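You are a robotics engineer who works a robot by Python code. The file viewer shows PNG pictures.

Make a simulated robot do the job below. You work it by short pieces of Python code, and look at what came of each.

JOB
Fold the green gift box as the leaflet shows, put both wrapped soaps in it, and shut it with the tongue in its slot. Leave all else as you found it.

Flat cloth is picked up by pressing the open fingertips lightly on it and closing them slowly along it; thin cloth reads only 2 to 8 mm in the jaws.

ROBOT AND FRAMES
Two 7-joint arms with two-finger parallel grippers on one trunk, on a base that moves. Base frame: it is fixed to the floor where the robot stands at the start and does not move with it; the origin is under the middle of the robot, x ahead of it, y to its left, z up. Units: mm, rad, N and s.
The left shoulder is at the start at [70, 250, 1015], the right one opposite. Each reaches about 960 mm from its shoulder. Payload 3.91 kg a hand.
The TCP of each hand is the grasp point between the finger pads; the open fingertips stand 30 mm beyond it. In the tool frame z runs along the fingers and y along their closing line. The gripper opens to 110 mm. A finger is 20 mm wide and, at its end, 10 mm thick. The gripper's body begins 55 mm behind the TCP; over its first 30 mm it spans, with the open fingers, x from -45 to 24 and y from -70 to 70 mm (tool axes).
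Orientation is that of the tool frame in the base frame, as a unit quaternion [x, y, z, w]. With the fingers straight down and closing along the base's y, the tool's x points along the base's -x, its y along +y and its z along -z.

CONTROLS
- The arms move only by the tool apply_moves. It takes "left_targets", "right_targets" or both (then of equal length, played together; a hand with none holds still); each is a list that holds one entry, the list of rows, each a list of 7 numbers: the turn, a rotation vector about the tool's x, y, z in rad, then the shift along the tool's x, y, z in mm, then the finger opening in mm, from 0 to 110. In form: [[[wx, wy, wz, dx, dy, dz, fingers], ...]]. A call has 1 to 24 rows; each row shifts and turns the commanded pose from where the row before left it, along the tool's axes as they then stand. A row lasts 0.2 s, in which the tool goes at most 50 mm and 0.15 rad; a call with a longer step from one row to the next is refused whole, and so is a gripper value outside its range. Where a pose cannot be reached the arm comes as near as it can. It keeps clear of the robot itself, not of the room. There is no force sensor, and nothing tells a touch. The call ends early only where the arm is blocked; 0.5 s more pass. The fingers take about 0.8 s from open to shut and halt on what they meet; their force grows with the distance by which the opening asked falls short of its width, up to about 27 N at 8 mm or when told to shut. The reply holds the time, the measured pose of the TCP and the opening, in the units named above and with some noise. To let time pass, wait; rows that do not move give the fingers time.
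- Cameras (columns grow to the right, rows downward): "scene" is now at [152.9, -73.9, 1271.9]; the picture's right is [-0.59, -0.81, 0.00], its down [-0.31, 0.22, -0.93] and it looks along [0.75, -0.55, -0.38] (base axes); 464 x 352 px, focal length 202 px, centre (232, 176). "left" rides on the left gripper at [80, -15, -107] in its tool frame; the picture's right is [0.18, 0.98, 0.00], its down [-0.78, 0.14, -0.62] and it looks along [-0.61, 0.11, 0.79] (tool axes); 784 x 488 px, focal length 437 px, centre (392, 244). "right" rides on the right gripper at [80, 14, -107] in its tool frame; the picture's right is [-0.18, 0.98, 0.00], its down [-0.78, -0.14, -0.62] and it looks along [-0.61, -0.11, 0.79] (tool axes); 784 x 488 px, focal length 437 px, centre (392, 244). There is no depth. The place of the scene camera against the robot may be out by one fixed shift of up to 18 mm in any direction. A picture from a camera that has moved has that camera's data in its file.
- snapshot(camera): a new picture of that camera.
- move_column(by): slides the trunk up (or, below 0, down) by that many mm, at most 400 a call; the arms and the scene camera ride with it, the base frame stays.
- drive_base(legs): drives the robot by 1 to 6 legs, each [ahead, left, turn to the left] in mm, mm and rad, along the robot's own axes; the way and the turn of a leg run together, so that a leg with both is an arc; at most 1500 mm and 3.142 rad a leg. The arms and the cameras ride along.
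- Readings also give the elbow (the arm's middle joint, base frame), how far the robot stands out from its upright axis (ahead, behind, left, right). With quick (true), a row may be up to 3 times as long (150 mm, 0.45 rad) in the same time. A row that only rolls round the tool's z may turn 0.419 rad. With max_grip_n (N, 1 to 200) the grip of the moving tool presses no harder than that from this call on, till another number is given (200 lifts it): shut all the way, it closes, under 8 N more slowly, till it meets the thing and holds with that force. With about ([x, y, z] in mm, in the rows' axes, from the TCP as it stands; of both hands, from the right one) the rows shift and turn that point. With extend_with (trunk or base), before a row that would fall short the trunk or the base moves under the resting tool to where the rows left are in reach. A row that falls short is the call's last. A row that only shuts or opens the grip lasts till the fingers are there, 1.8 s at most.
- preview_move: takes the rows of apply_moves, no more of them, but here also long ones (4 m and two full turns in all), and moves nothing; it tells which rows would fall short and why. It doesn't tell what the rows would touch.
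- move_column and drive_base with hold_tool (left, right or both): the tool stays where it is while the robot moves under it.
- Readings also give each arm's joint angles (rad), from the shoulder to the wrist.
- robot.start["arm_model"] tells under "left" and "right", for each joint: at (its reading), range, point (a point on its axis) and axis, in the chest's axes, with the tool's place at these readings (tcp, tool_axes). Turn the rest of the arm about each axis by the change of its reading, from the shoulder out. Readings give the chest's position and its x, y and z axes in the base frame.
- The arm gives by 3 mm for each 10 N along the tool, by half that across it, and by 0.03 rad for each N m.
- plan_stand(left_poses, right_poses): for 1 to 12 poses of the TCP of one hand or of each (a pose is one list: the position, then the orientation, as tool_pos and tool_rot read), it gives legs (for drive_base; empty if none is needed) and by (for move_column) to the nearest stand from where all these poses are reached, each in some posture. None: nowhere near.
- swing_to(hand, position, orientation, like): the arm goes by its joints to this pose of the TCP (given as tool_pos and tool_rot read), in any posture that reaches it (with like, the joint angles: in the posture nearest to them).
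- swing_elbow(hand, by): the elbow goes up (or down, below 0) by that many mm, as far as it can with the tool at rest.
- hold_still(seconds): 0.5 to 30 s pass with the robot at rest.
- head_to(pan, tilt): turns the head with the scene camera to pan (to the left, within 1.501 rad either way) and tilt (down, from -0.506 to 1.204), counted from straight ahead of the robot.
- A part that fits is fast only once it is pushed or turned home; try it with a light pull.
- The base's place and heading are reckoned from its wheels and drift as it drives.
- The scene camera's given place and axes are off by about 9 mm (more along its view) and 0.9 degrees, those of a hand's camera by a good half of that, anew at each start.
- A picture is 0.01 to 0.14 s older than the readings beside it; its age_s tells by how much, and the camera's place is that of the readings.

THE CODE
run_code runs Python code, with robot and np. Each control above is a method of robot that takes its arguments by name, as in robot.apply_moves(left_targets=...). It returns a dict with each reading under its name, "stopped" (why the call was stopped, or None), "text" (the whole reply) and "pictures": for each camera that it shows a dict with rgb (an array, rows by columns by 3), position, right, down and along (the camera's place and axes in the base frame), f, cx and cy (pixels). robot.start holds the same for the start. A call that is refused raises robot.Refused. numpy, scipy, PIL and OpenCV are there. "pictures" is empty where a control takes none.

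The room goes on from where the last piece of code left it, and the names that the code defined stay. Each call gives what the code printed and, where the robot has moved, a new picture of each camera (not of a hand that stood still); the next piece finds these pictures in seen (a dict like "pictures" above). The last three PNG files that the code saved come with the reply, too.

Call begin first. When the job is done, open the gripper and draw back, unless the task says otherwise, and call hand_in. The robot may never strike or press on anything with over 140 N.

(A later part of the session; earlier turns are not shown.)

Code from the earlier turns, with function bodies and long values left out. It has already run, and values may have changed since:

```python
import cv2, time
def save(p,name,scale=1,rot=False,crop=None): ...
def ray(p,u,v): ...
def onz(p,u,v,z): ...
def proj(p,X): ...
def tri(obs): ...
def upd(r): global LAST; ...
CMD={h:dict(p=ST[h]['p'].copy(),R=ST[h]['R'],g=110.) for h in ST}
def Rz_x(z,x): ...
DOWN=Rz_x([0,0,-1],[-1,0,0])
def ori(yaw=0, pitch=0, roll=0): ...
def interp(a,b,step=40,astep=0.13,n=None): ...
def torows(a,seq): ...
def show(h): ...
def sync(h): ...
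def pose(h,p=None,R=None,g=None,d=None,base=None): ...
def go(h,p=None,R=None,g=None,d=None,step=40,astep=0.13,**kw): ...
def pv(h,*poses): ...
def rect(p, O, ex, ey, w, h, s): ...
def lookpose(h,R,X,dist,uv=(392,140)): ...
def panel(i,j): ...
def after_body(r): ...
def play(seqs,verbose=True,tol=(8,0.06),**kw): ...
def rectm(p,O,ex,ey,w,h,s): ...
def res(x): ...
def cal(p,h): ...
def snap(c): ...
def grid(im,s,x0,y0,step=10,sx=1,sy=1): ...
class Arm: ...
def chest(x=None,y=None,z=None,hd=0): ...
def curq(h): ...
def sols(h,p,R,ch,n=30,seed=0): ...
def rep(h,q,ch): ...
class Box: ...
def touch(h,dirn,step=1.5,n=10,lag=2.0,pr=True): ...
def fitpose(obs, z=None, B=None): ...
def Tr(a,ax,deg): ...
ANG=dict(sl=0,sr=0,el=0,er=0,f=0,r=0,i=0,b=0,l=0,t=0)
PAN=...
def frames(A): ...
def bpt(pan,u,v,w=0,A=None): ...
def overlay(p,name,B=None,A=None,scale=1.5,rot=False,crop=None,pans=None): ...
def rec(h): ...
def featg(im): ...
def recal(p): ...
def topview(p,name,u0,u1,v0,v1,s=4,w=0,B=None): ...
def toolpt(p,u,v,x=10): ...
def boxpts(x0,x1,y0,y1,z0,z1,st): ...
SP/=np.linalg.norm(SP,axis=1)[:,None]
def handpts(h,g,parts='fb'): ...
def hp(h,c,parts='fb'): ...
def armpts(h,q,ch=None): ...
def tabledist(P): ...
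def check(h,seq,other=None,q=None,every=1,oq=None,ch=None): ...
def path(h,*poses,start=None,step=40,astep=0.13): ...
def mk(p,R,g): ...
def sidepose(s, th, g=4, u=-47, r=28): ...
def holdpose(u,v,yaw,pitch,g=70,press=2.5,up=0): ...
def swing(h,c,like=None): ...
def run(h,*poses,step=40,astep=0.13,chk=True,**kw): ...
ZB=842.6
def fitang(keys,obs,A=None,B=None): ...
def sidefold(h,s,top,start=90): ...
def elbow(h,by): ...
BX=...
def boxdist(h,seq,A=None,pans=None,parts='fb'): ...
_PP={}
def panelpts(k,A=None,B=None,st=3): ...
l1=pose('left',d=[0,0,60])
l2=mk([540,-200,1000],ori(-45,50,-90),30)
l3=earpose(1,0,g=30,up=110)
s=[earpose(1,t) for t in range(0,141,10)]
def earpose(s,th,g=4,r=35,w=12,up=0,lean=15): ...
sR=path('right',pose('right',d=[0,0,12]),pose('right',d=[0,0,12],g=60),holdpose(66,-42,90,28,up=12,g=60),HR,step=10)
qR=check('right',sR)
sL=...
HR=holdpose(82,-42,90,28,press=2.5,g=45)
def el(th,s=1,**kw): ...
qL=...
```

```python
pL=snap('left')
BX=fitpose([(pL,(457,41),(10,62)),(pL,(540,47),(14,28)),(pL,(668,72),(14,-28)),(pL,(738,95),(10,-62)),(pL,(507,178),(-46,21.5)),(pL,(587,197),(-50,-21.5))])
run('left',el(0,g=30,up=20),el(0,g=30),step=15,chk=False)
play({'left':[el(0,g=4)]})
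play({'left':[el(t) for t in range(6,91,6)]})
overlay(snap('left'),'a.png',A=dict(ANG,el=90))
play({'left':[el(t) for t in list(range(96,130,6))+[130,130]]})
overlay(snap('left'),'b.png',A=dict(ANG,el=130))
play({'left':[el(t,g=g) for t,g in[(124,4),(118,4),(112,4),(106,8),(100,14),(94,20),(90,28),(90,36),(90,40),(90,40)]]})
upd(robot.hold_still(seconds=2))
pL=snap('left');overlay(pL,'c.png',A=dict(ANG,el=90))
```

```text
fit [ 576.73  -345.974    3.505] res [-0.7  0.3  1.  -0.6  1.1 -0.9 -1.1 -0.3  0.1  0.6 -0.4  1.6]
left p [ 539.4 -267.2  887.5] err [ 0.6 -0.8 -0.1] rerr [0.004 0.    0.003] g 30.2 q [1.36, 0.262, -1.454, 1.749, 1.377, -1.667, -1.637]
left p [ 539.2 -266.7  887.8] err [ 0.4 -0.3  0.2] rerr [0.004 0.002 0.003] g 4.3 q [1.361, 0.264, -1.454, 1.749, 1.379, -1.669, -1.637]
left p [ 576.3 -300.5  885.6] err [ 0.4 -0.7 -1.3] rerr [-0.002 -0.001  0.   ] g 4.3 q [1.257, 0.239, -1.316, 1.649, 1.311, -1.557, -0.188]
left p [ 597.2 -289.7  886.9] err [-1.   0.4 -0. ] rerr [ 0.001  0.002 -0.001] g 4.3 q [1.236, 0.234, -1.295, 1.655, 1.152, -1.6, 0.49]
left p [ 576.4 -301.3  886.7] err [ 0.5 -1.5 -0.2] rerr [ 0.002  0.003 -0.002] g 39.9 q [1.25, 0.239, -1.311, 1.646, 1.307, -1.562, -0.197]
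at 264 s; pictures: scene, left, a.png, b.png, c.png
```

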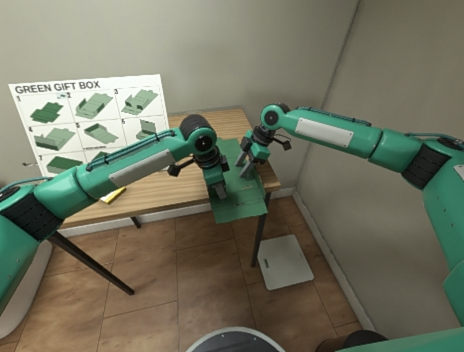

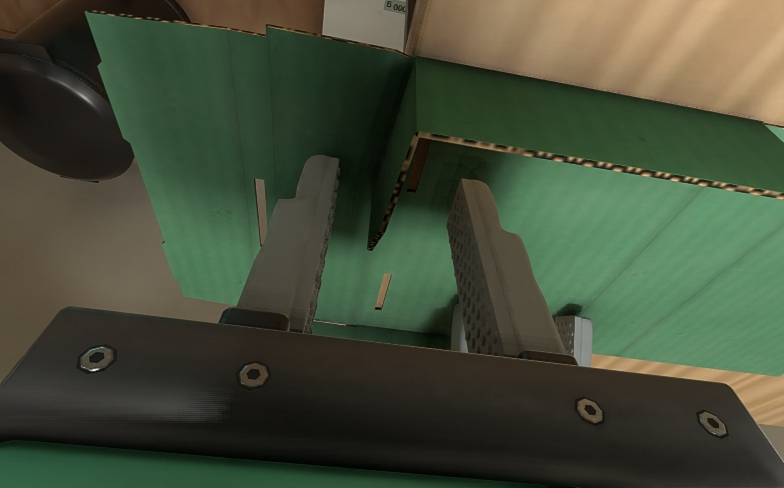

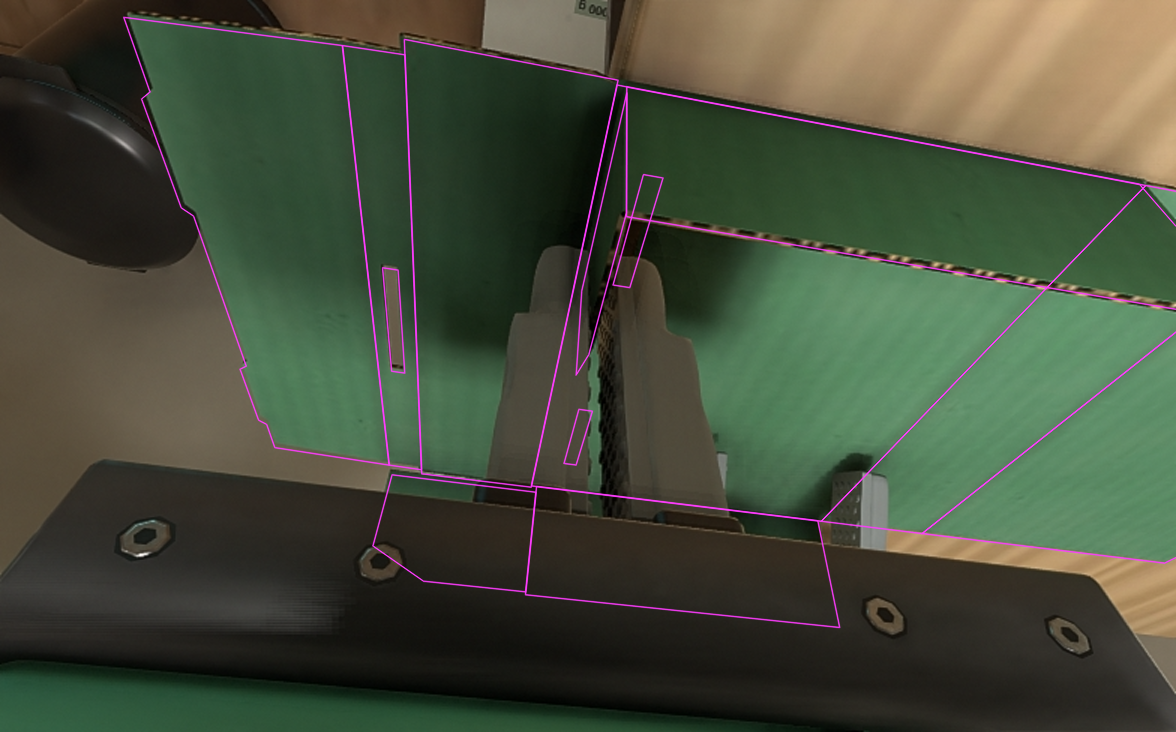

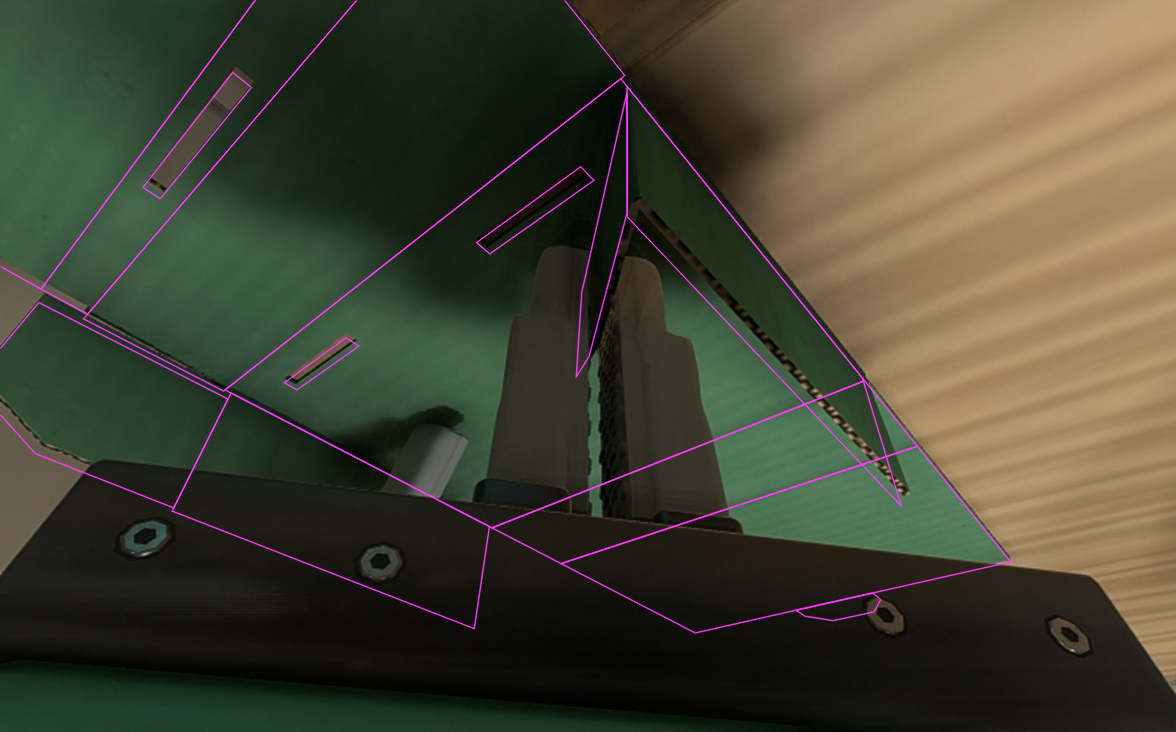

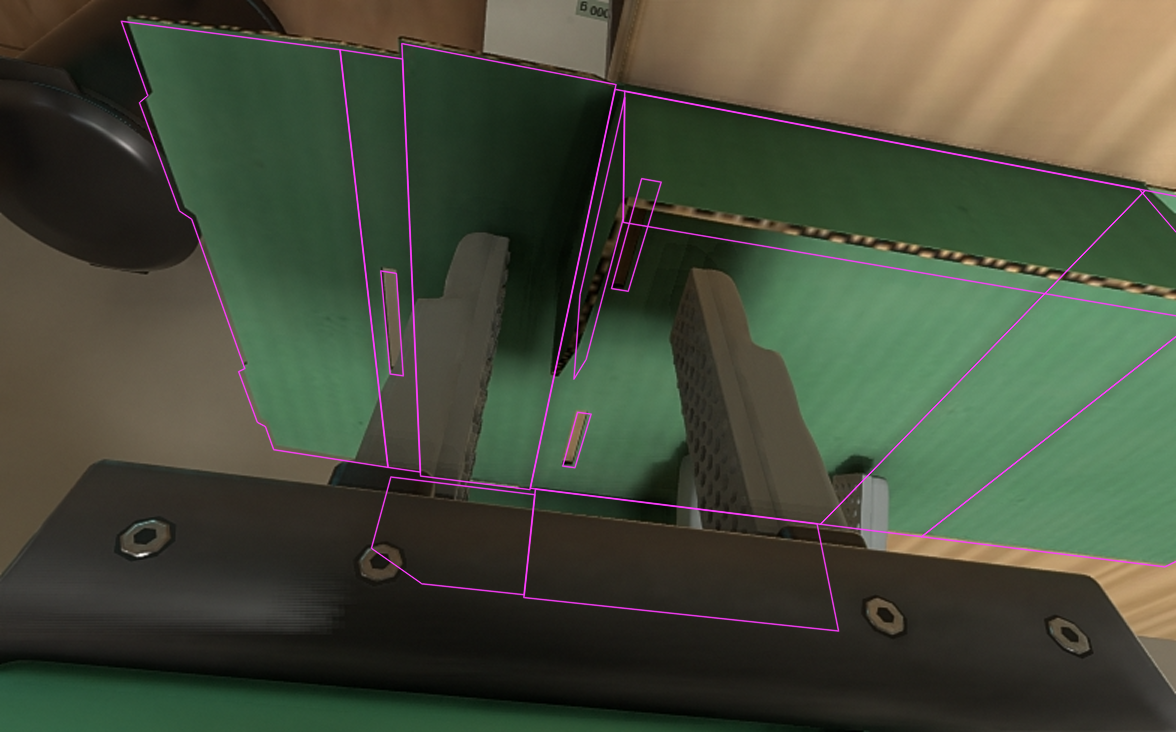

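```python
fitang(['sl','el'],[(pL,(418,134),'sl',(2,123,-0.7)),(pL,(372,249),'el',(-52.5,112,-0.7))],dict(ANG,el=85))
def earfold(h,s,top):
    play({h:[el(90,s,g=g) for g in(20,4)]},verbose=False)
    play({h:[el(t,s) for t in list(range(96,top,6))+[top,top]]})
    play({h:[el(t,s,g=g) for t,g in[(top-6,4),(top-12,4),(top-18,4),(top-24,8),(100,14),(94,20),(90,28),(90,36),(90,40),(90,40)]]})
    upd(robot.hold_still(seconds=2))
earfold('left',1,135)
pL=snap('left');overlay(pL,'c.png',A=dict(ANG,el=90))
```

```text
{'sl': 86.8, 'el': 86.6} [-0.2  1.7 -0.9  4.8]
left p [ 600.4 -289.   885.2] err [ 0.  -1.1 -1.7] rerr [-0.    -0.     0.003] g 3.7 q [1.229, 0.234, -1.288, 1.658, 1.127, -1.611, 0.579]
Traceback (most recent call last):
  File "code49", line 8, in <module>
    earfold('left',1,135)
    ~~~~~~~^^^^^^^^^^^^^^
  File "code49", line 6, in earfold
    play({h:[el(t,s,g=g) for t,g in[(top-6,4),(top-12,4),(top-18,4),(top-24,8),(100,14),(94,20),(90,28),(90,36),(90,40),(90,40)]]})
    ~~~~^^^^^^^^^^^^^^^^^^^^^^^^^^^^^^^^^^^^^^^^^^^^^^^^^^^^^^^^^^^^^^^^^^^^^^^^^^^^^^^^^^^^^^^^^^^^^^^^^^^^^^^^^^^^^^^^^^^^^^^^^^^
  File "code14", line 7, in play
    r=upd(robot.apply_moves(**args,**kw))
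          ~~~~~~~~~~~~~~~~~^^^^^^^^^^^^^
Refused: row 5 steps farther than a row can; nothing moved
at 267 s; pictures: scene, left
```

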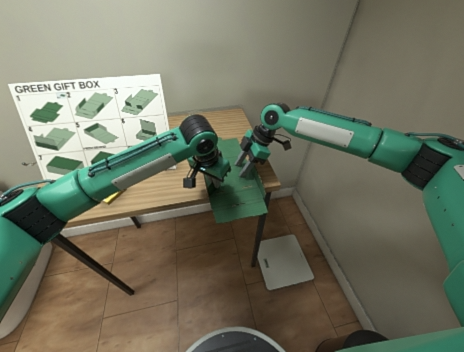

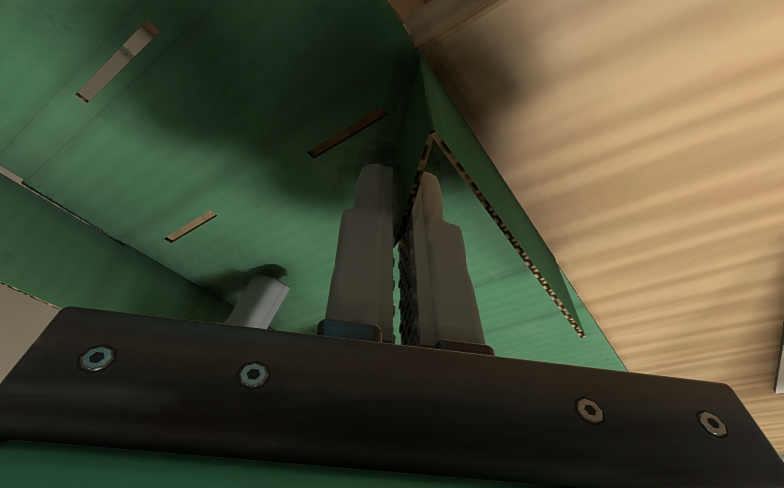

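```python
_play=play
def play(seqs,**kw):
    if len(seqs)==1:
        for h in seqs: seqs[h]=path(h,*seqs[h],step=45,astep=0.145)
    return _play(seqs,**kw)
play({'left':[el(t,1,g=g) for t,g in[(129,4),(123,4),(117,4),(111,4),(105,8),(100,14),(94,20),(90,28),(90,36),(90,40),(90,40)]]})
upd(robot.hold_still(seconds=2))
pL=snap('left');overlay(pL,'c.png',A=dict(ANG,el=90))
```

```text
left p [ 576.5 -301.1  885.5] err [ 0.6 -1.3 -1.4] rerr [0.002 0.004 0.001] g 39.7 q [1.257, 0.239, -1.319, 1.646, 1.312, -1.555, -0.19]
at 272 s; pictures: scene, left, c.png
```

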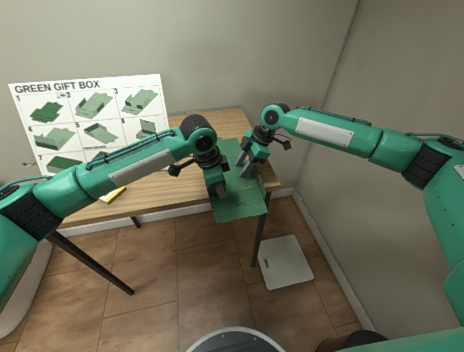

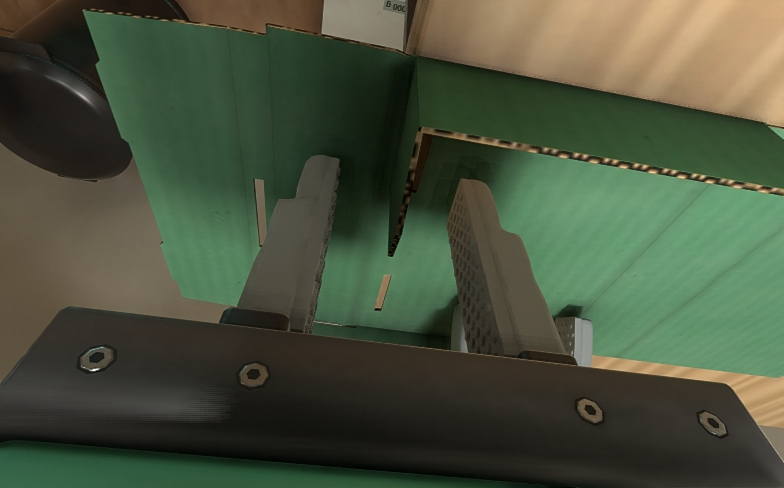

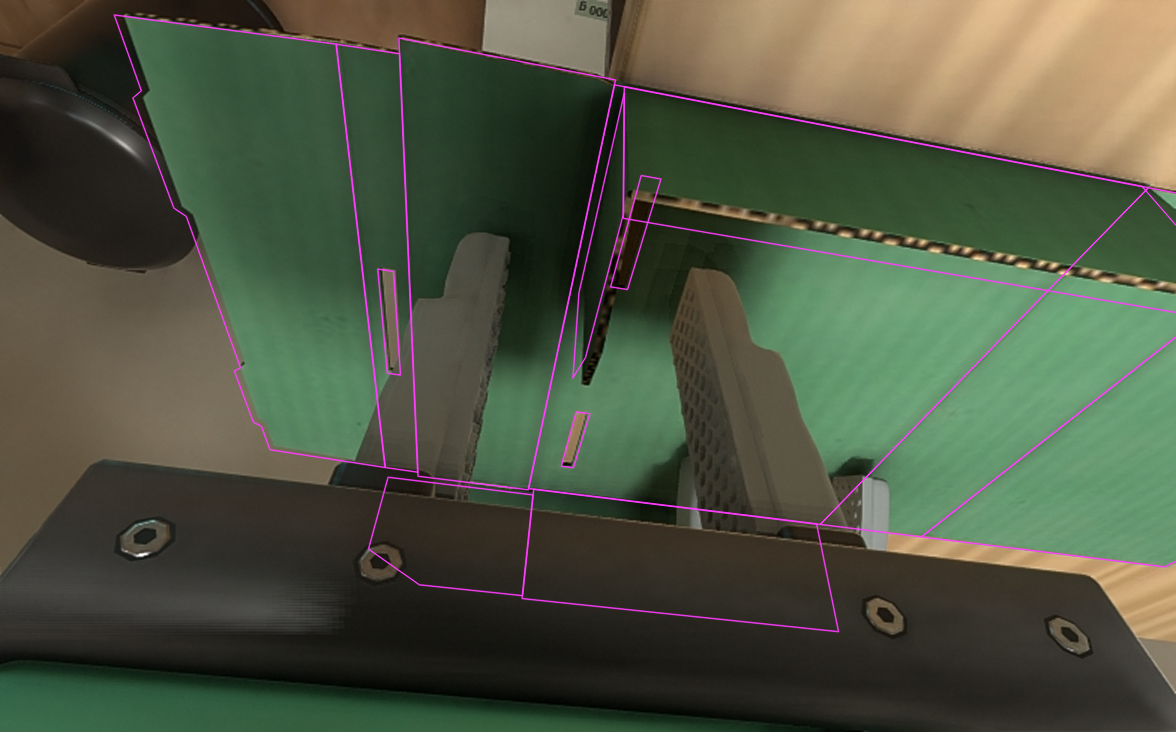

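```python
A=fitang(['sl','el'],[(pL,(421,129),'sl',(2,123,-0.7)),(pL,(392,254),'el',(-52.5,112,-0.7))],dict(ANG,el=85));ANG.update(A)
run('left',el(90,g=40,up=60),mk([600,-240,980],ori(-90,28),45),step=25)
def er(th,**kw): return el(th,-1,**kw)
s=path('right',pose('right',d=[0,0,20]),pose('right',d=[0,-10,70]),mk([600,-470,980],ori(135,10),30),er(0,g=30,up=90),er(0,g=30,up=40),step=25);check('right',s);boxdist('right',s)
play({'right':s})
s=path('left',holdpose(82,42,-90,28,up=70,g=45),holdpose(82,42,-90,28,up=6,g=45),step=20);check('left',s);boxdist('left',s)
play({'left':s})
touch('left',[0,0,-1],n=8,lag=2.0,pr=False);show('left')
qR=None
for t in (0,45,90,120,135):
    qR=check('right',[er(t)],q=qR)
pR=snap('right');overlay(pR,'a.png')
```

```text
{'sl': 85.7, 'el': 94.2} [-2.3  0.6 -0.3  3.3]
left: ikerr 0.0 margin 0.38 other 57 leaflet 140 table 33 rwall 635 bwall 421 end q=[ 1.26  0.41 -1.1   1.7   1.51 -1.49 -0.4 ] m=0.52 elbow=[ 439.  158. 1020.] wrist=[ 600. -151. 1148.]
left p [ 598.9 -239.1  978.4] err [-1.1  0.9 -1.6] rerr [-0.004 -0.002 -0.002] g 45.3 q [1.253, 0.429, -1.098, 1.728, 1.508, -1.48, -0.387]
right: ikerr 0.1 margin 0.31 other 96 leaflet 204 table 18 rwall 135 bwall 366 end q=[ 1.46  0.81 -1.46  1.98  1.51 -1.63 -2.01] m=0.38 elbow=[ 393. -765. 1098.] wrist=[ 549. -430. 1118.]
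right {'floor': 17, 'f': 53, 'r': 54, 'i': 55, 'b': 17, 'l': 50, 't': 159, 'sl': 109, 'el': 70, 'sr': 20, 'er': 19}
right p [ 548.  -431.   926.7] err [-0.8 -1.5 -0.9] rerr [ 0.004  0.    -0.003] g 30.4 q [1.436, 0.815, -1.44, 2.0, 1.499, -1.635, -1.998]
left: ikerr 0.1 margin 0.54 other 41 leaflet 71 table 4 rwall 648 bwall 370 end q=[ 1.17  0.26 -1.2   1.43  1.37 -1.32 -0.49] m=0.67 elbow=[447.  99. 984.] wrist=[ 650. -205. 1045.]
left {'floor': 3, 'f': 47, 'r': 87, 'i': 98, 'b': 5, 'l': 45, 't': 156, 'sl': 18, 'el': 33, 'sr': 105, 'er': 115}
left p [ 654.9 -293.4  877.9] err [-0.8  0.4  0.6] rerr [0.001 0.004 0.006] g 45.3 q [1.164, 0.271, -1.183, 1.456, 1.358, -1.339, -0.468]
left p [ 655.7 -294.5  872.6] err [ 0.  -0.7  2.8] rerr [0.001 0.001 0.006] g 44.7 q [1.157, 0.269, -1.183, 1.452, 1.353, -1.332, -0.475]
right: ikerr 0.0 margin 0.42 other 47 leaflet 262 table 26 rwall 143 bwall 442 end q=[ 1.38  0.81 -1.47  1.98  1.43 -1.59 -2.02] m=0.42 elbow=[ 391. -765. 1075.] wrist=[ 549. -430. 1078.]
right: ikerr 0.0 margin 0.44 other 21 leaflet 238 table 16 rwall 158 bwall 450 end q=[ 1.33  0.76 -1.4   1.85  1.59 -1.57 -1.32] m=0.44 elbow=[ 401. -750. 1059.] wrist=[ 587. -430. 1073.]
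right: ikerr 0.0 margin 0.56 other 48 leaflet 223 table 13 rwall 156 bwall 447 end q=[ 1.31  0.76 -1.38  1.86  1.5  -1.45 -0.54] m=0.56 elbow=[ 399. -752. 1055.] wrist=[ 584. -431. 1073.]
right: ikerr 0.0 margin 0.59 other 37 leaflet 243 table 13 rwall 156 bwall 426 end q=[ 1.31  0.76 -1.38  1.87  1.39 -1.42 -0.  ] m=0.59 elbow=[ 398. -752. 1054.] wrist=[ 582. -431. 1073.]
right: ikerr 0.0 margin 0.58 other 22 leaflet 242 table 13 rwall 156 bwall 423 end q=[ 1.31  0.76 -1.38  1.87  1.34 -1.43  0.26] m=0.58 elbow=[ 398. -752. 1054.] wrist=[ 581. -430. 1073.]
at 283 s; pictures: scene, right, left, a.png
```

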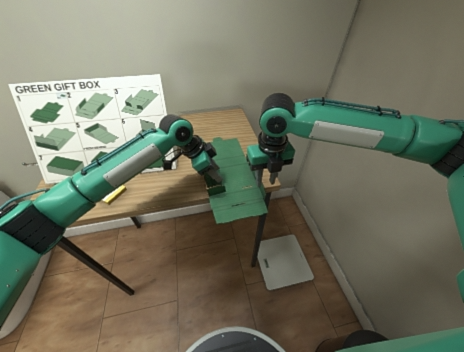

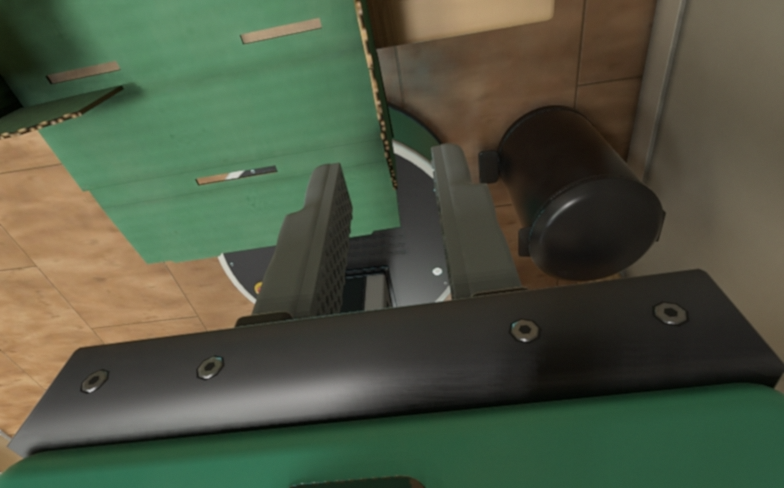

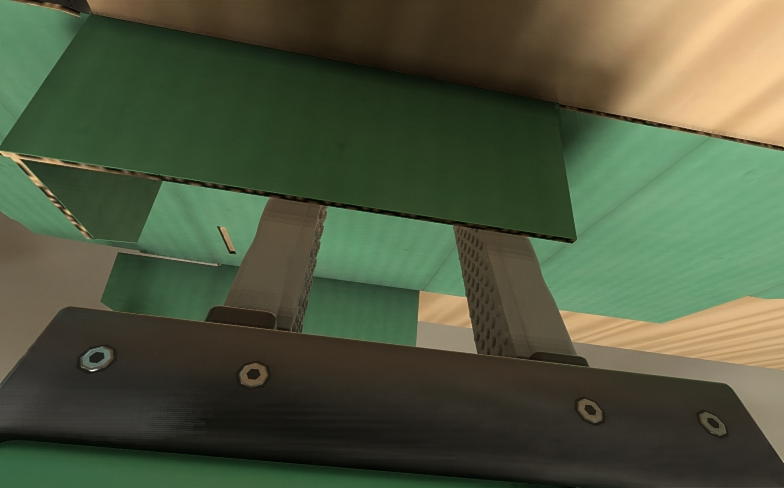

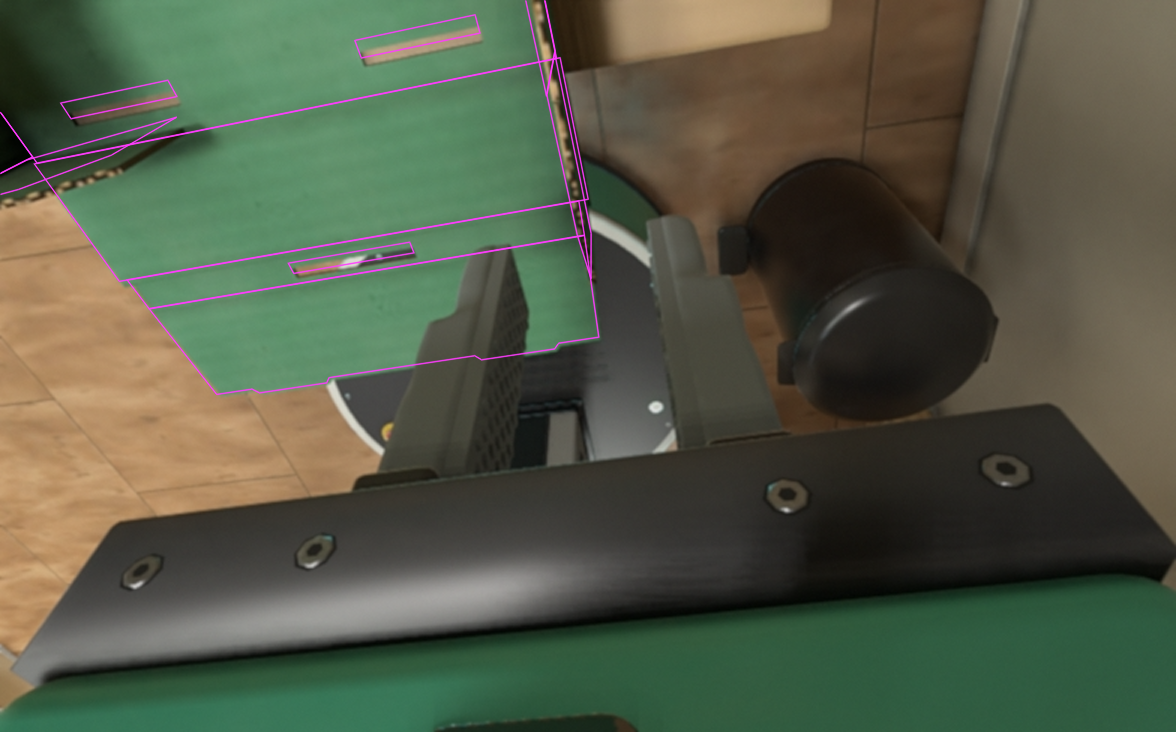

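```python
BXL=BX
BX=fitpose([(pR,(240,34),(13.5,-28)),(pR,(322,27),(10,-62)),(pR,(50,83),(10,62)),(pR,(118,62),(13.5,28)),(pR,(195,179),(-46,21.5)),(pR,(277,171),(-50,-21.5))])
run('right',er(0,g=30,up=20),er(0,g=30),step=15,chk=False)
play({'right':[er(0,g=4)]})
play({'right':[er(t) for t in range(6,91,6)]})
overlay(snap('right'),'a.png',A=dict(ANG,er=90))
play({'right':[er(t) for t in list(range(96,133,6))+[133,133]]})
overlay(snap('right'),'b.png',A=dict(ANG,er=133))
play({'right':[er(t,g=g) for t,g in[(126,4),(119,4),(112,4),(106,8),(100,14),(94,20),(90,28),(90,36),(90,40),(90,40)]]})
upd(robot.hold_still(seconds=2))
pR=snap('right');overlay(pR,'c.png',A=dict(ANG,er=90))
```

```text
fit [ 574.571 -346.539    3.57 ] res [ 0.   0.5 -0.1  0.   1.1  0.6 -1.4 -1.4 -0.4 -0.4  0.9  0.7]
right p [ 545.6 -430.9  887.3] err [-1.1 -0.8 -0.3] rerr [ 0.004  0.002 -0.004] g 30.4 q [1.374, 0.815, -1.461, 1.997, 1.433, -1.59, -2.002]
right p [ 545.2 -431.3  887.5] err [-1.5 -1.2 -0.1] rerr [ 0.006  0.002 -0.004] g 4.9 q [1.374, 0.817, -1.461, 1.997, 1.435, -1.59, -2.004]
right p [ 577.  -392.6  886.3] err [-2.4 -0.1 -0.6] rerr [ 0.002 -0.002 -0.003] g 4.9 q [1.318, 0.773, -1.382, 1.885, 1.503, -1.45, -0.52]
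right p [ 603.7 -401.7  886.1] err [-0.5 -1.2 -0.8] rerr [ 0.007  0.    -0.001] g 4.9 q [1.307, 0.775, -1.374, 1.894, 1.346, -1.431, 0.241]
right p [ 579.9 -393.5  885.9] err [ 0.5 -1.  -1. ] rerr [ 0.006 -0.004  0.001] g 39.9 q [1.33, 0.777, -1.393, 1.885, 1.511, -1.442, -0.525]
at 294 s; pictures: scene, right, a.png, b.png, c.png
```

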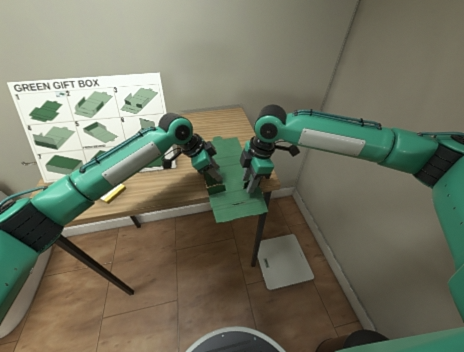

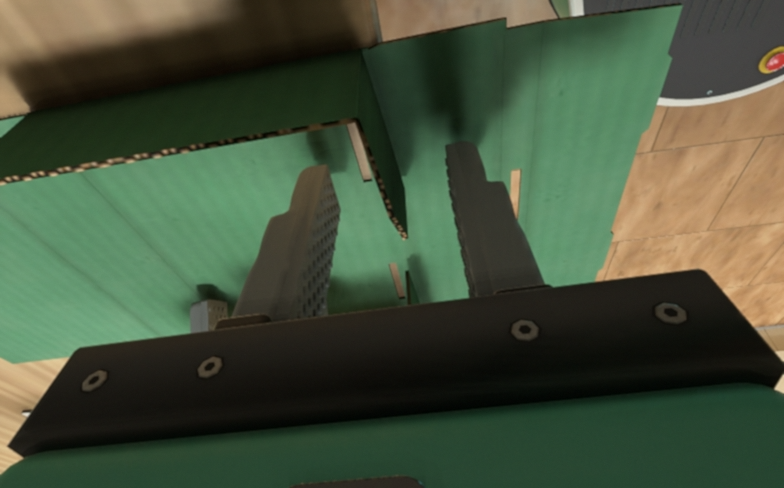

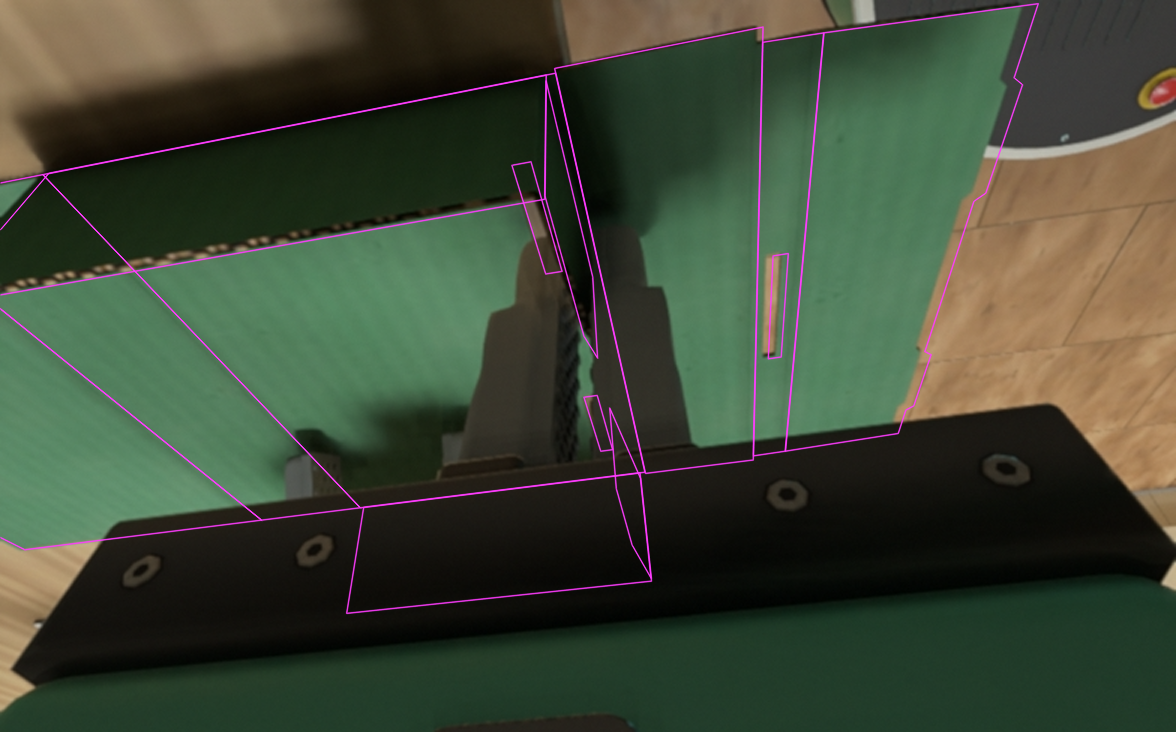

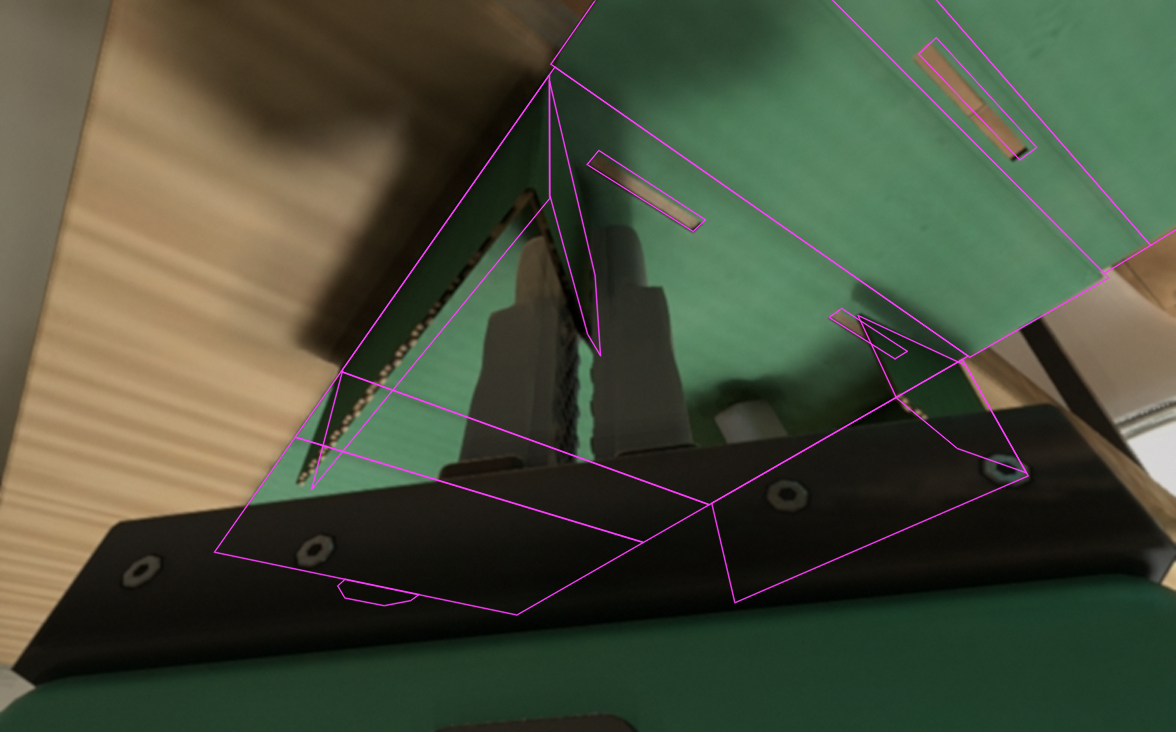

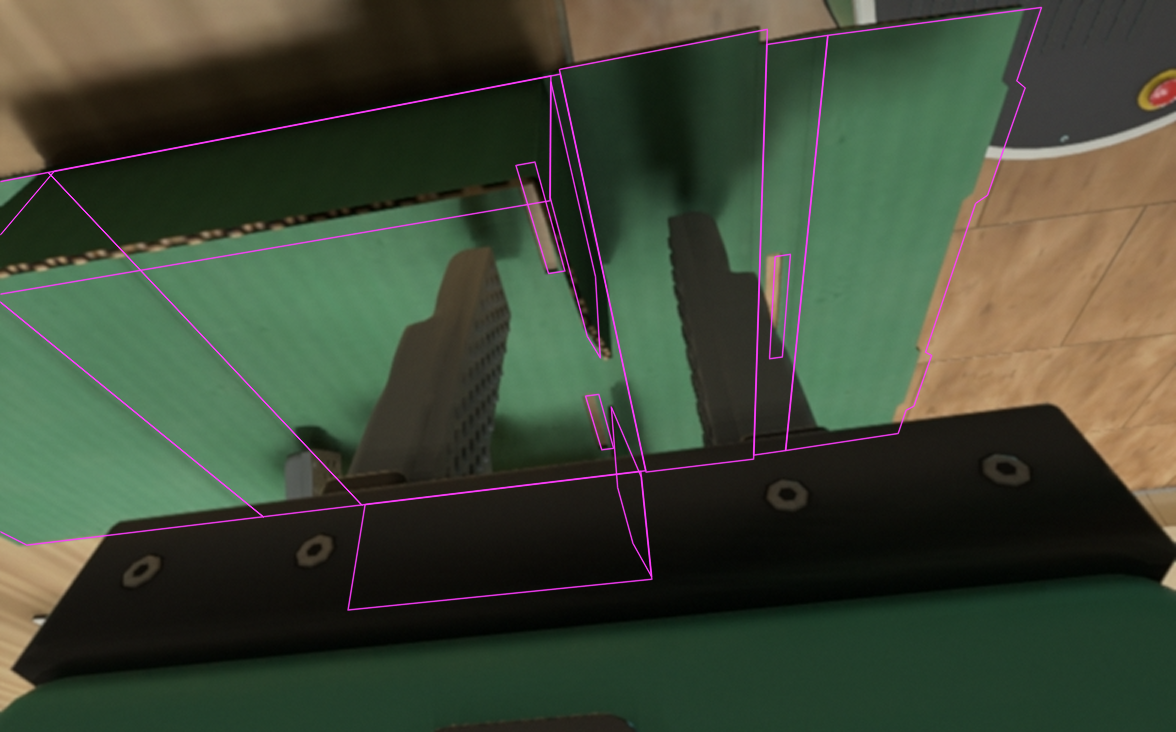

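```python
ANG.update(er=87,sr=86)
BX=Box([575.8,-346.2,ZB],3.53)
def handpts(h,g,parts='fb'):
    out=[]
    if 'f' in parts:
        f=np.r_[boxpts(-10,10,g/2,g/2+10,3,31,3),boxpts(-11,11,g/2,g/2+15,-45,3,4),boxpts(-12,12,g/2,g/2+18,-55,-45,5)];out+=[f,f*[1,-1,1]]
    if 'b' in parts:
        out+=[boxpts(-25,25,-72,72,-85,-55,7),boxpts(-45,-24,-30,30,-110,-55,7),boxpts(-34,34,-72,72,-115,-85,8),SP*30+[85,-15 if h=='left' else 15,-115],SP*48+[0,0,-135],SP*62+[0,0,-190],SP*15+[55,0,-125]]
    return np.concatenate(out)
VF=-22
def frontfork(th,g=4,tip=20,v=None):
    t=np.radians(th);rad=np.array([-np.cos(t),0,np.sin(t)])
    return mk(BX.P(np.array([0,VF if v is None else v,-0.75])+rad*(tip+30)),BX.R*Rz_x(-rad,[0,-1,0]),g)
def lt(L,tilt,g,v=None,cmdg=None):
    t=np.radians(tilt);y=np.array([np.cos(t),0,np.sin(t)]);z=np.array([np.sin(t),0,-np.cos(t)])
    mid=np.array([L[0],VF if v is None else v,L[1]])-y*g/2
    return mk(BX.P(mid-z*30.5),BX.R*Rz_x(z,[0,-1,0]),g if cmdg is None else cmdg)
def LT_(L,T,**kw):
    d=np.array(L,float)-T;return lt(L,np.degrees(np.arctan2(d[1],d[0])),np.linalg.norm(d),**kw)
HL=holdpose(88,8,-90,36,g=24,press=3.5)
ch=chest();ch=(ch[0]+[0,0,50],ch[1])
sL=path('left',pose('left',d=[0,0,15]),holdpose(88,8,-90,36,g=24,up=15),HL);qL=check('left',sL,other=mk([450,-500,1000],DOWN,30),ch=ch);boxdist('left',sL)
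sR=path('right',er(90,g=40,up=70),mk([520,-480,960],frontfork(50)['R'],30),mk(BX.P(-110,-130,30),frontfork(10)['R'],30),mk(BX.P(-85,-130,0),frontfork(0)['R'],30));qR=check('right',sR,other=HL,oq=qL,ch=ch);boxdist('right',sR)
s=[frontfork(t) for t in range(0,91,10)];qR=check('right',s,other=HL,oq=qL,q=qR,ch=ch);boxdist('right',s[-1:],pans=['el','er','sl','sr'])
WP=[lt((-74,46),42,41),lt((-45,68),42,41),lt((-15,74),42,41),lt((14,71),40,41),lt((30,57),30,41),lt((37,42),17,41),lt((38,27),9,41),lt((27,15),4,29),lt((14,11),0,16)]
for c in WP: qR=check('right',[c],other=HL,oq=qL,q=qR,ch=ch)
```

```text
left: ikerr 0.1 margin 0.63 other 162 leaflet 76 table -3 rwall 615 bwall 368 end q=[ 1.06  0.22 -1.18  1.35  1.36 -1.16 -0.59] m=0.63 elbow=[433.  82. 988.] wrist=[ 655. -212. 1023.]
left {'floor': 0, 'f': 51, 'r': 81, 'i': 90, 'b': 9, 'l': 48, 't': 137, 'sl': 20, 'el': 19, 'sr': 73, 'er': 69}
right: ikerr 0.0 margin 0.02 other 52 leaflet 241 table 48 rwall 64 bwall 451 end q=[ 0.73  1.02 -1.76  2.18 -1.03 -1.4   0.41] m=0.33 elbow=[ 256. -823. 1002.] wrist=[ 309. -493.  843.]
right {'floor': 47, 'f': 43, 'r': 45, 'i': 43, 'b': 99, 'l': 139, 't': 244, 'sl': 115, 'el': 63, 'sr': 35, 'er': 19}
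right: ikerr 0.0 margin 0.24 other 12 leaflet 210 table 19 rwall 160 bwall 454 end q=[ 1.15  0.6  -1.27  1.83  1.25 -1.7  -0.46] m=0.30 elbow=[ 417. -700. 1039.] wrist=[ 577. -368. 1082.]
right {'el': 40, 'er': 2, 'sl': 87, 'sr': 50}
right: ikerr 0.0 margin 0.06 other 98 leaflet 290 table 86 rwall 158 bwall 593 end q=[ 1.    0.76 -1.5   2.45  0.32 -1.68 -0.04] m=0.06 elbow=[ 362. -752. 1011.] wrist=[ 341. -383. 1039.]
right: ikerr 0.0 margin 0.11 other 69 leaflet 274 table 82 rwall 159 bwall 564 end q=[ 1.06  0.76 -1.44  2.41  0.41 -1.65 -0.08] m=0.11 elbow=[ 372. -750. 1026.] wrist=[ 370. -381. 1061.]
right: ikerr 0.0 margin 0.18 other 48 leaflet 256 table 66 rwall 161 bwall 534 end q=[ 1.09  0.75 -1.42  2.34  0.46 -1.61 -0.12] m=0.18 elbow=[ 379. -748. 1034.] wrist=[ 400. -379. 1067.]
right: ikerr 0.0 margin 0.27 other 42 leaflet 238 table 47 rwall 166 bwall 504 end q=[ 1.11  0.73 -1.4   2.25  0.53 -1.56 -0.17] m=0.27 elbow=[ 385. -743. 1040.] wrist=[ 434. -377. 1069.]
right: ikerr 0.0 margin 0.39 other 33 leaflet 225 table 36 rwall 175 bwall 487 end q=[ 1.14  0.7  -1.36  2.13  0.75 -1.55 -0.26] m=0.39 elbow=[ 396. -734. 1047.] wrist=[ 479. -374. 1080.]
right: ikerr 0.0 margin 0.42 other 19 leaflet 217 table 30 rwall 188 bwall 465 end q=[ 1.18  0.66 -1.33  1.98  1.01 -1.58 -0.36] m=0.42 elbow=[ 409. -719. 1053.] wrist=[ 530. -371. 1090.]
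right: ikerr 0.0 margin 0.39 other 17 leaflet 213 table 22 rwall 199 bwall 451 end q=[ 1.18  0.63 -1.32  1.88  1.13 -1.61 -0.42] m=0.39 elbow=[ 416. -709. 1051.] wrist=[ 560. -369. 1084.]
right: ikerr 0.0 margin 0.37 other 12 leaflet 207 table 14 rwall 204 bwall 448 end q=[ 1.17  0.61 -1.32  1.83  1.2  -1.64 -0.45] m=0.37 elbow=[ 418. -703. 1047.] wrist=[ 574. -368. 1077.]
right: ikerr 0.0 margin 0.34 other 11 leaflet 204 table 12 rwall 208 bwall 448 end q=[ 1.17  0.6  -1.31  1.8   1.26 -1.66 -0.47] m=0.34 elbow=[ 420. -699. 1046.] wrist=[ 583. -368. 1074.]
at 294 s; pictures: none, as the robot has not moved
```

```python
VF=-42
run('right',er(90,g=40,up=70),mk([560,-470,990],ori(90,15),30),step=25)
run('left',pose('left',d=[0,0,20]),step=10,chk=False)
after_body(robot.move_column(by=50))
run('left',holdpose(88,8,-90,36,g=24,up=60),holdpose(88,8,-90,36,g=24,up=7),step=15)
touch('left',[0,0,-1],n=9,lag=2.8,pr=False);show('left')
def frontfork(th,g=4,tip=47,v=None):
    t=np.radians(th);rad=np.array([-np.cos(t),0,np.sin(t)])
    return mk(BX.P(np.array([0,VF if v is None else v,-0.75])+rad*(tip+30)),BX.R*Rz_x(-rad,[0,-1,0]),g)
sR=path('right',mk([520,-480,950],frontfork(50)['R'],30),mk(BX.P(-95,-130,30),frontfork(10)['R'],30),mk(BX.P(-77,-130,0),frontfork(0)['R'],30));qR=check('right',sR);boxdist('right',sR)
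s=[frontfork(t) for t in range(0,91,10)];qR=check('right',s,q=qR);boxdist('right',s[-1:],pans=['el','er','sl','sr'])
WP=[lt((-74,46),42,41),lt((-45,68),42,41),lt((-15,74),42,41),lt((14,71),40,41),lt((30,57),30,41),lt((37,42),17,41),lt((38,27),9,41),lt((27,15),4,29),lt((14,11),0,16)]
check('right',path('right',*WP[1:],start=WP[0]),q=qR)
```

```text
right: ikerr 0.0 margin 0.45 other 62 leaflet 239 table 37 rwall 98 bwall 451 end q=[ 1.44  0.98 -1.27  1.96  1.72 -1.55 -0.56] m=0.45 elbow=[ 345. -812. 1098.] wrist=[ 560. -519. 1174.]
right p [ 558.5 -471.2  989.1] err [-1.5 -1.2 -0.9] rerr [0.003 0.001 0.   ] g 29.9 q [1.424, 0.981, -1.253, 1.97, 1.71, -1.559, -0.557]
left p [ 655.8 -295.3  888.6] err [ 0.1 -1.5 -1.2] rerr [0.003 0.003 0.008] g 44.8 q [1.189, 0.272, -1.185, 1.459, 1.377, -1.347, -0.459]
{'stopped': None, 'robot x, y, heading': [22.9, -250.5, 0.026], 'chest position': [27.8, -250.8, 1171.8], 'stands out': [689.0, 290.0, 420.0, 653.0], 'left_tool_pos': [656.7, -294.8, 938.2], 'right_tool_pos': [559.5, -471.8, 1038.2]}
left: ikerr 0.1 margin 0.63 other 134 leaflet 79 table 5 rwall 615 bwall 368 end q=[ 1.07  0.23 -1.18  1.36  1.37 -1.17 -0.58] m=0.63 elbow=[435.  83. 990.] wrist=[ 656. -212. 1031.]
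left p [ 662.1 -322.6  877.7] err [-0.5  0.7  0.5] rerr [-0.003 -0.001 -0.005] g 23.6 q [1.066, 0.234, -1.164, 1.384, 1.356, -1.178, -0.574]
left p [ 662.8 -322.2  872.6] err [0.2 1.1 4.4] rerr [-0.006 -0.003 -0.003] g 23.7 q [1.059, 0.236, -1.176, 1.372, 1.361, -1.157, -0.59]
right: ikerr 0.0 margin 0.04 other 149 leaflet 353 table 44 rwall 66 bwall 490 end q=[ 0.7   1.01 -1.71  2.17 -1.02 -1.37  0.4 ] m=0.35 elbow=[ 252. -822.  998.] wrist=[ 317. -492.  843.]
right {'floor': 62, 'f': 41, 'r': 43, 'i': 39, 'b': 170, 'l': 213, 't': 328, 'sl': 207, 'el': 156, 'sr': 61, 'er': 61}
right: ikerr 0.0 margin 0.15 other 40 leaflet 234 table 46 rwall 139 bwall 453 end q=[ 1.17  0.64 -1.23  1.85  1.29 -1.74 -0.48] m=0.26 elbow=[ 412. -714. 1051.] wrist=[ 578. -388. 1109.]
right {'el': 62, 'er': 2, 'sl': 116, 'sr': 32}
right: ikerr 0.0 margin 0.09 other 24 leaflet 221 table 12 rwall 140 bwall 447 end q=[ 1.15  0.64 -1.29  1.81  1.25 -1.67 -0.5 ] m=0.34 elbow=[ 410. -713. 1044.] wrist=[ 584. -388. 1074.]
at 303 s; pictures: scene, right, left
```

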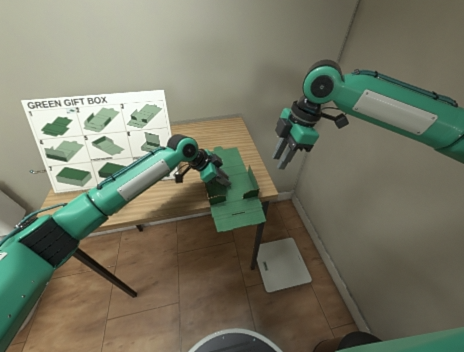

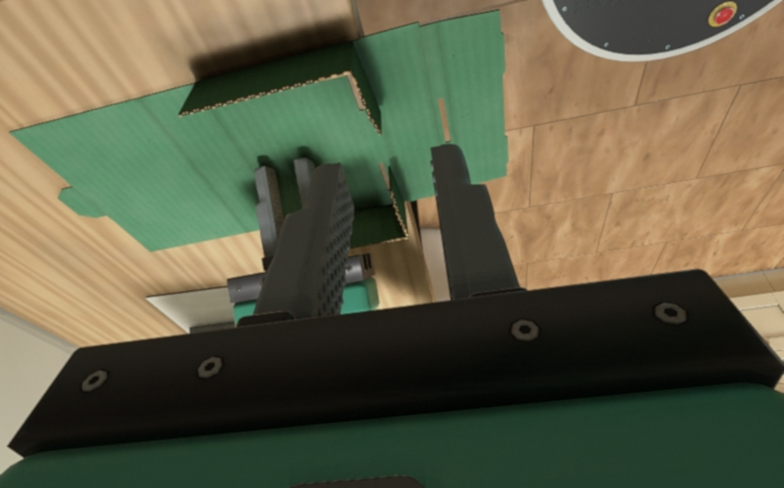

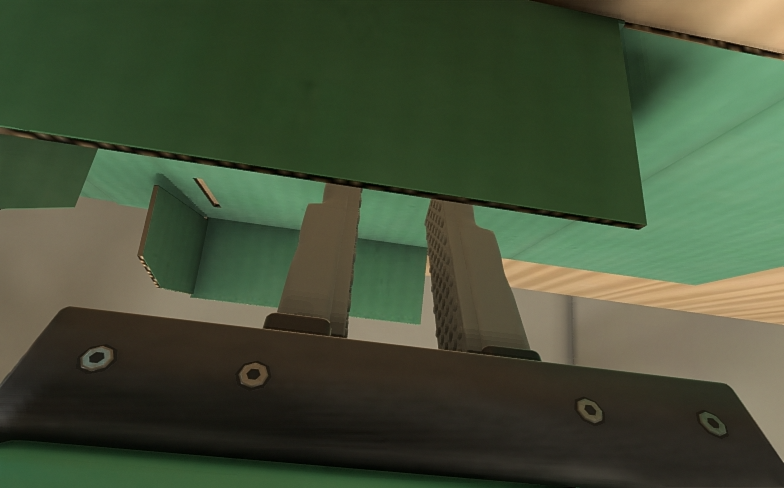

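```python
overlay(snap('right'),'a.png')
play({'right':sR})
run('right',frontfork(0,g=30),step=20,chk=False)
overlay(snap('right'),'b.png',pans=['f','r','i','floor'])
```

```text
right p [ 507.9 -480.8  843. ] err [ 0.9 -0.1  0.4] rerr [ 0.001 -0.003 -0.005] g 29.9 q [0.698, 1.011, -1.71, 2.171, -1.026, -1.379, 0.391]
right p [ 502.1 -392.2  842.7] err [0.6 0.7 0.9] rerr [-0.002 -0.002 -0.006] g 29.9 q [0.689, 0.778, -1.703, 2.145, -0.981, -1.503, 0.225]
at 307 s; pictures: scene, right, a.png, b.png
```

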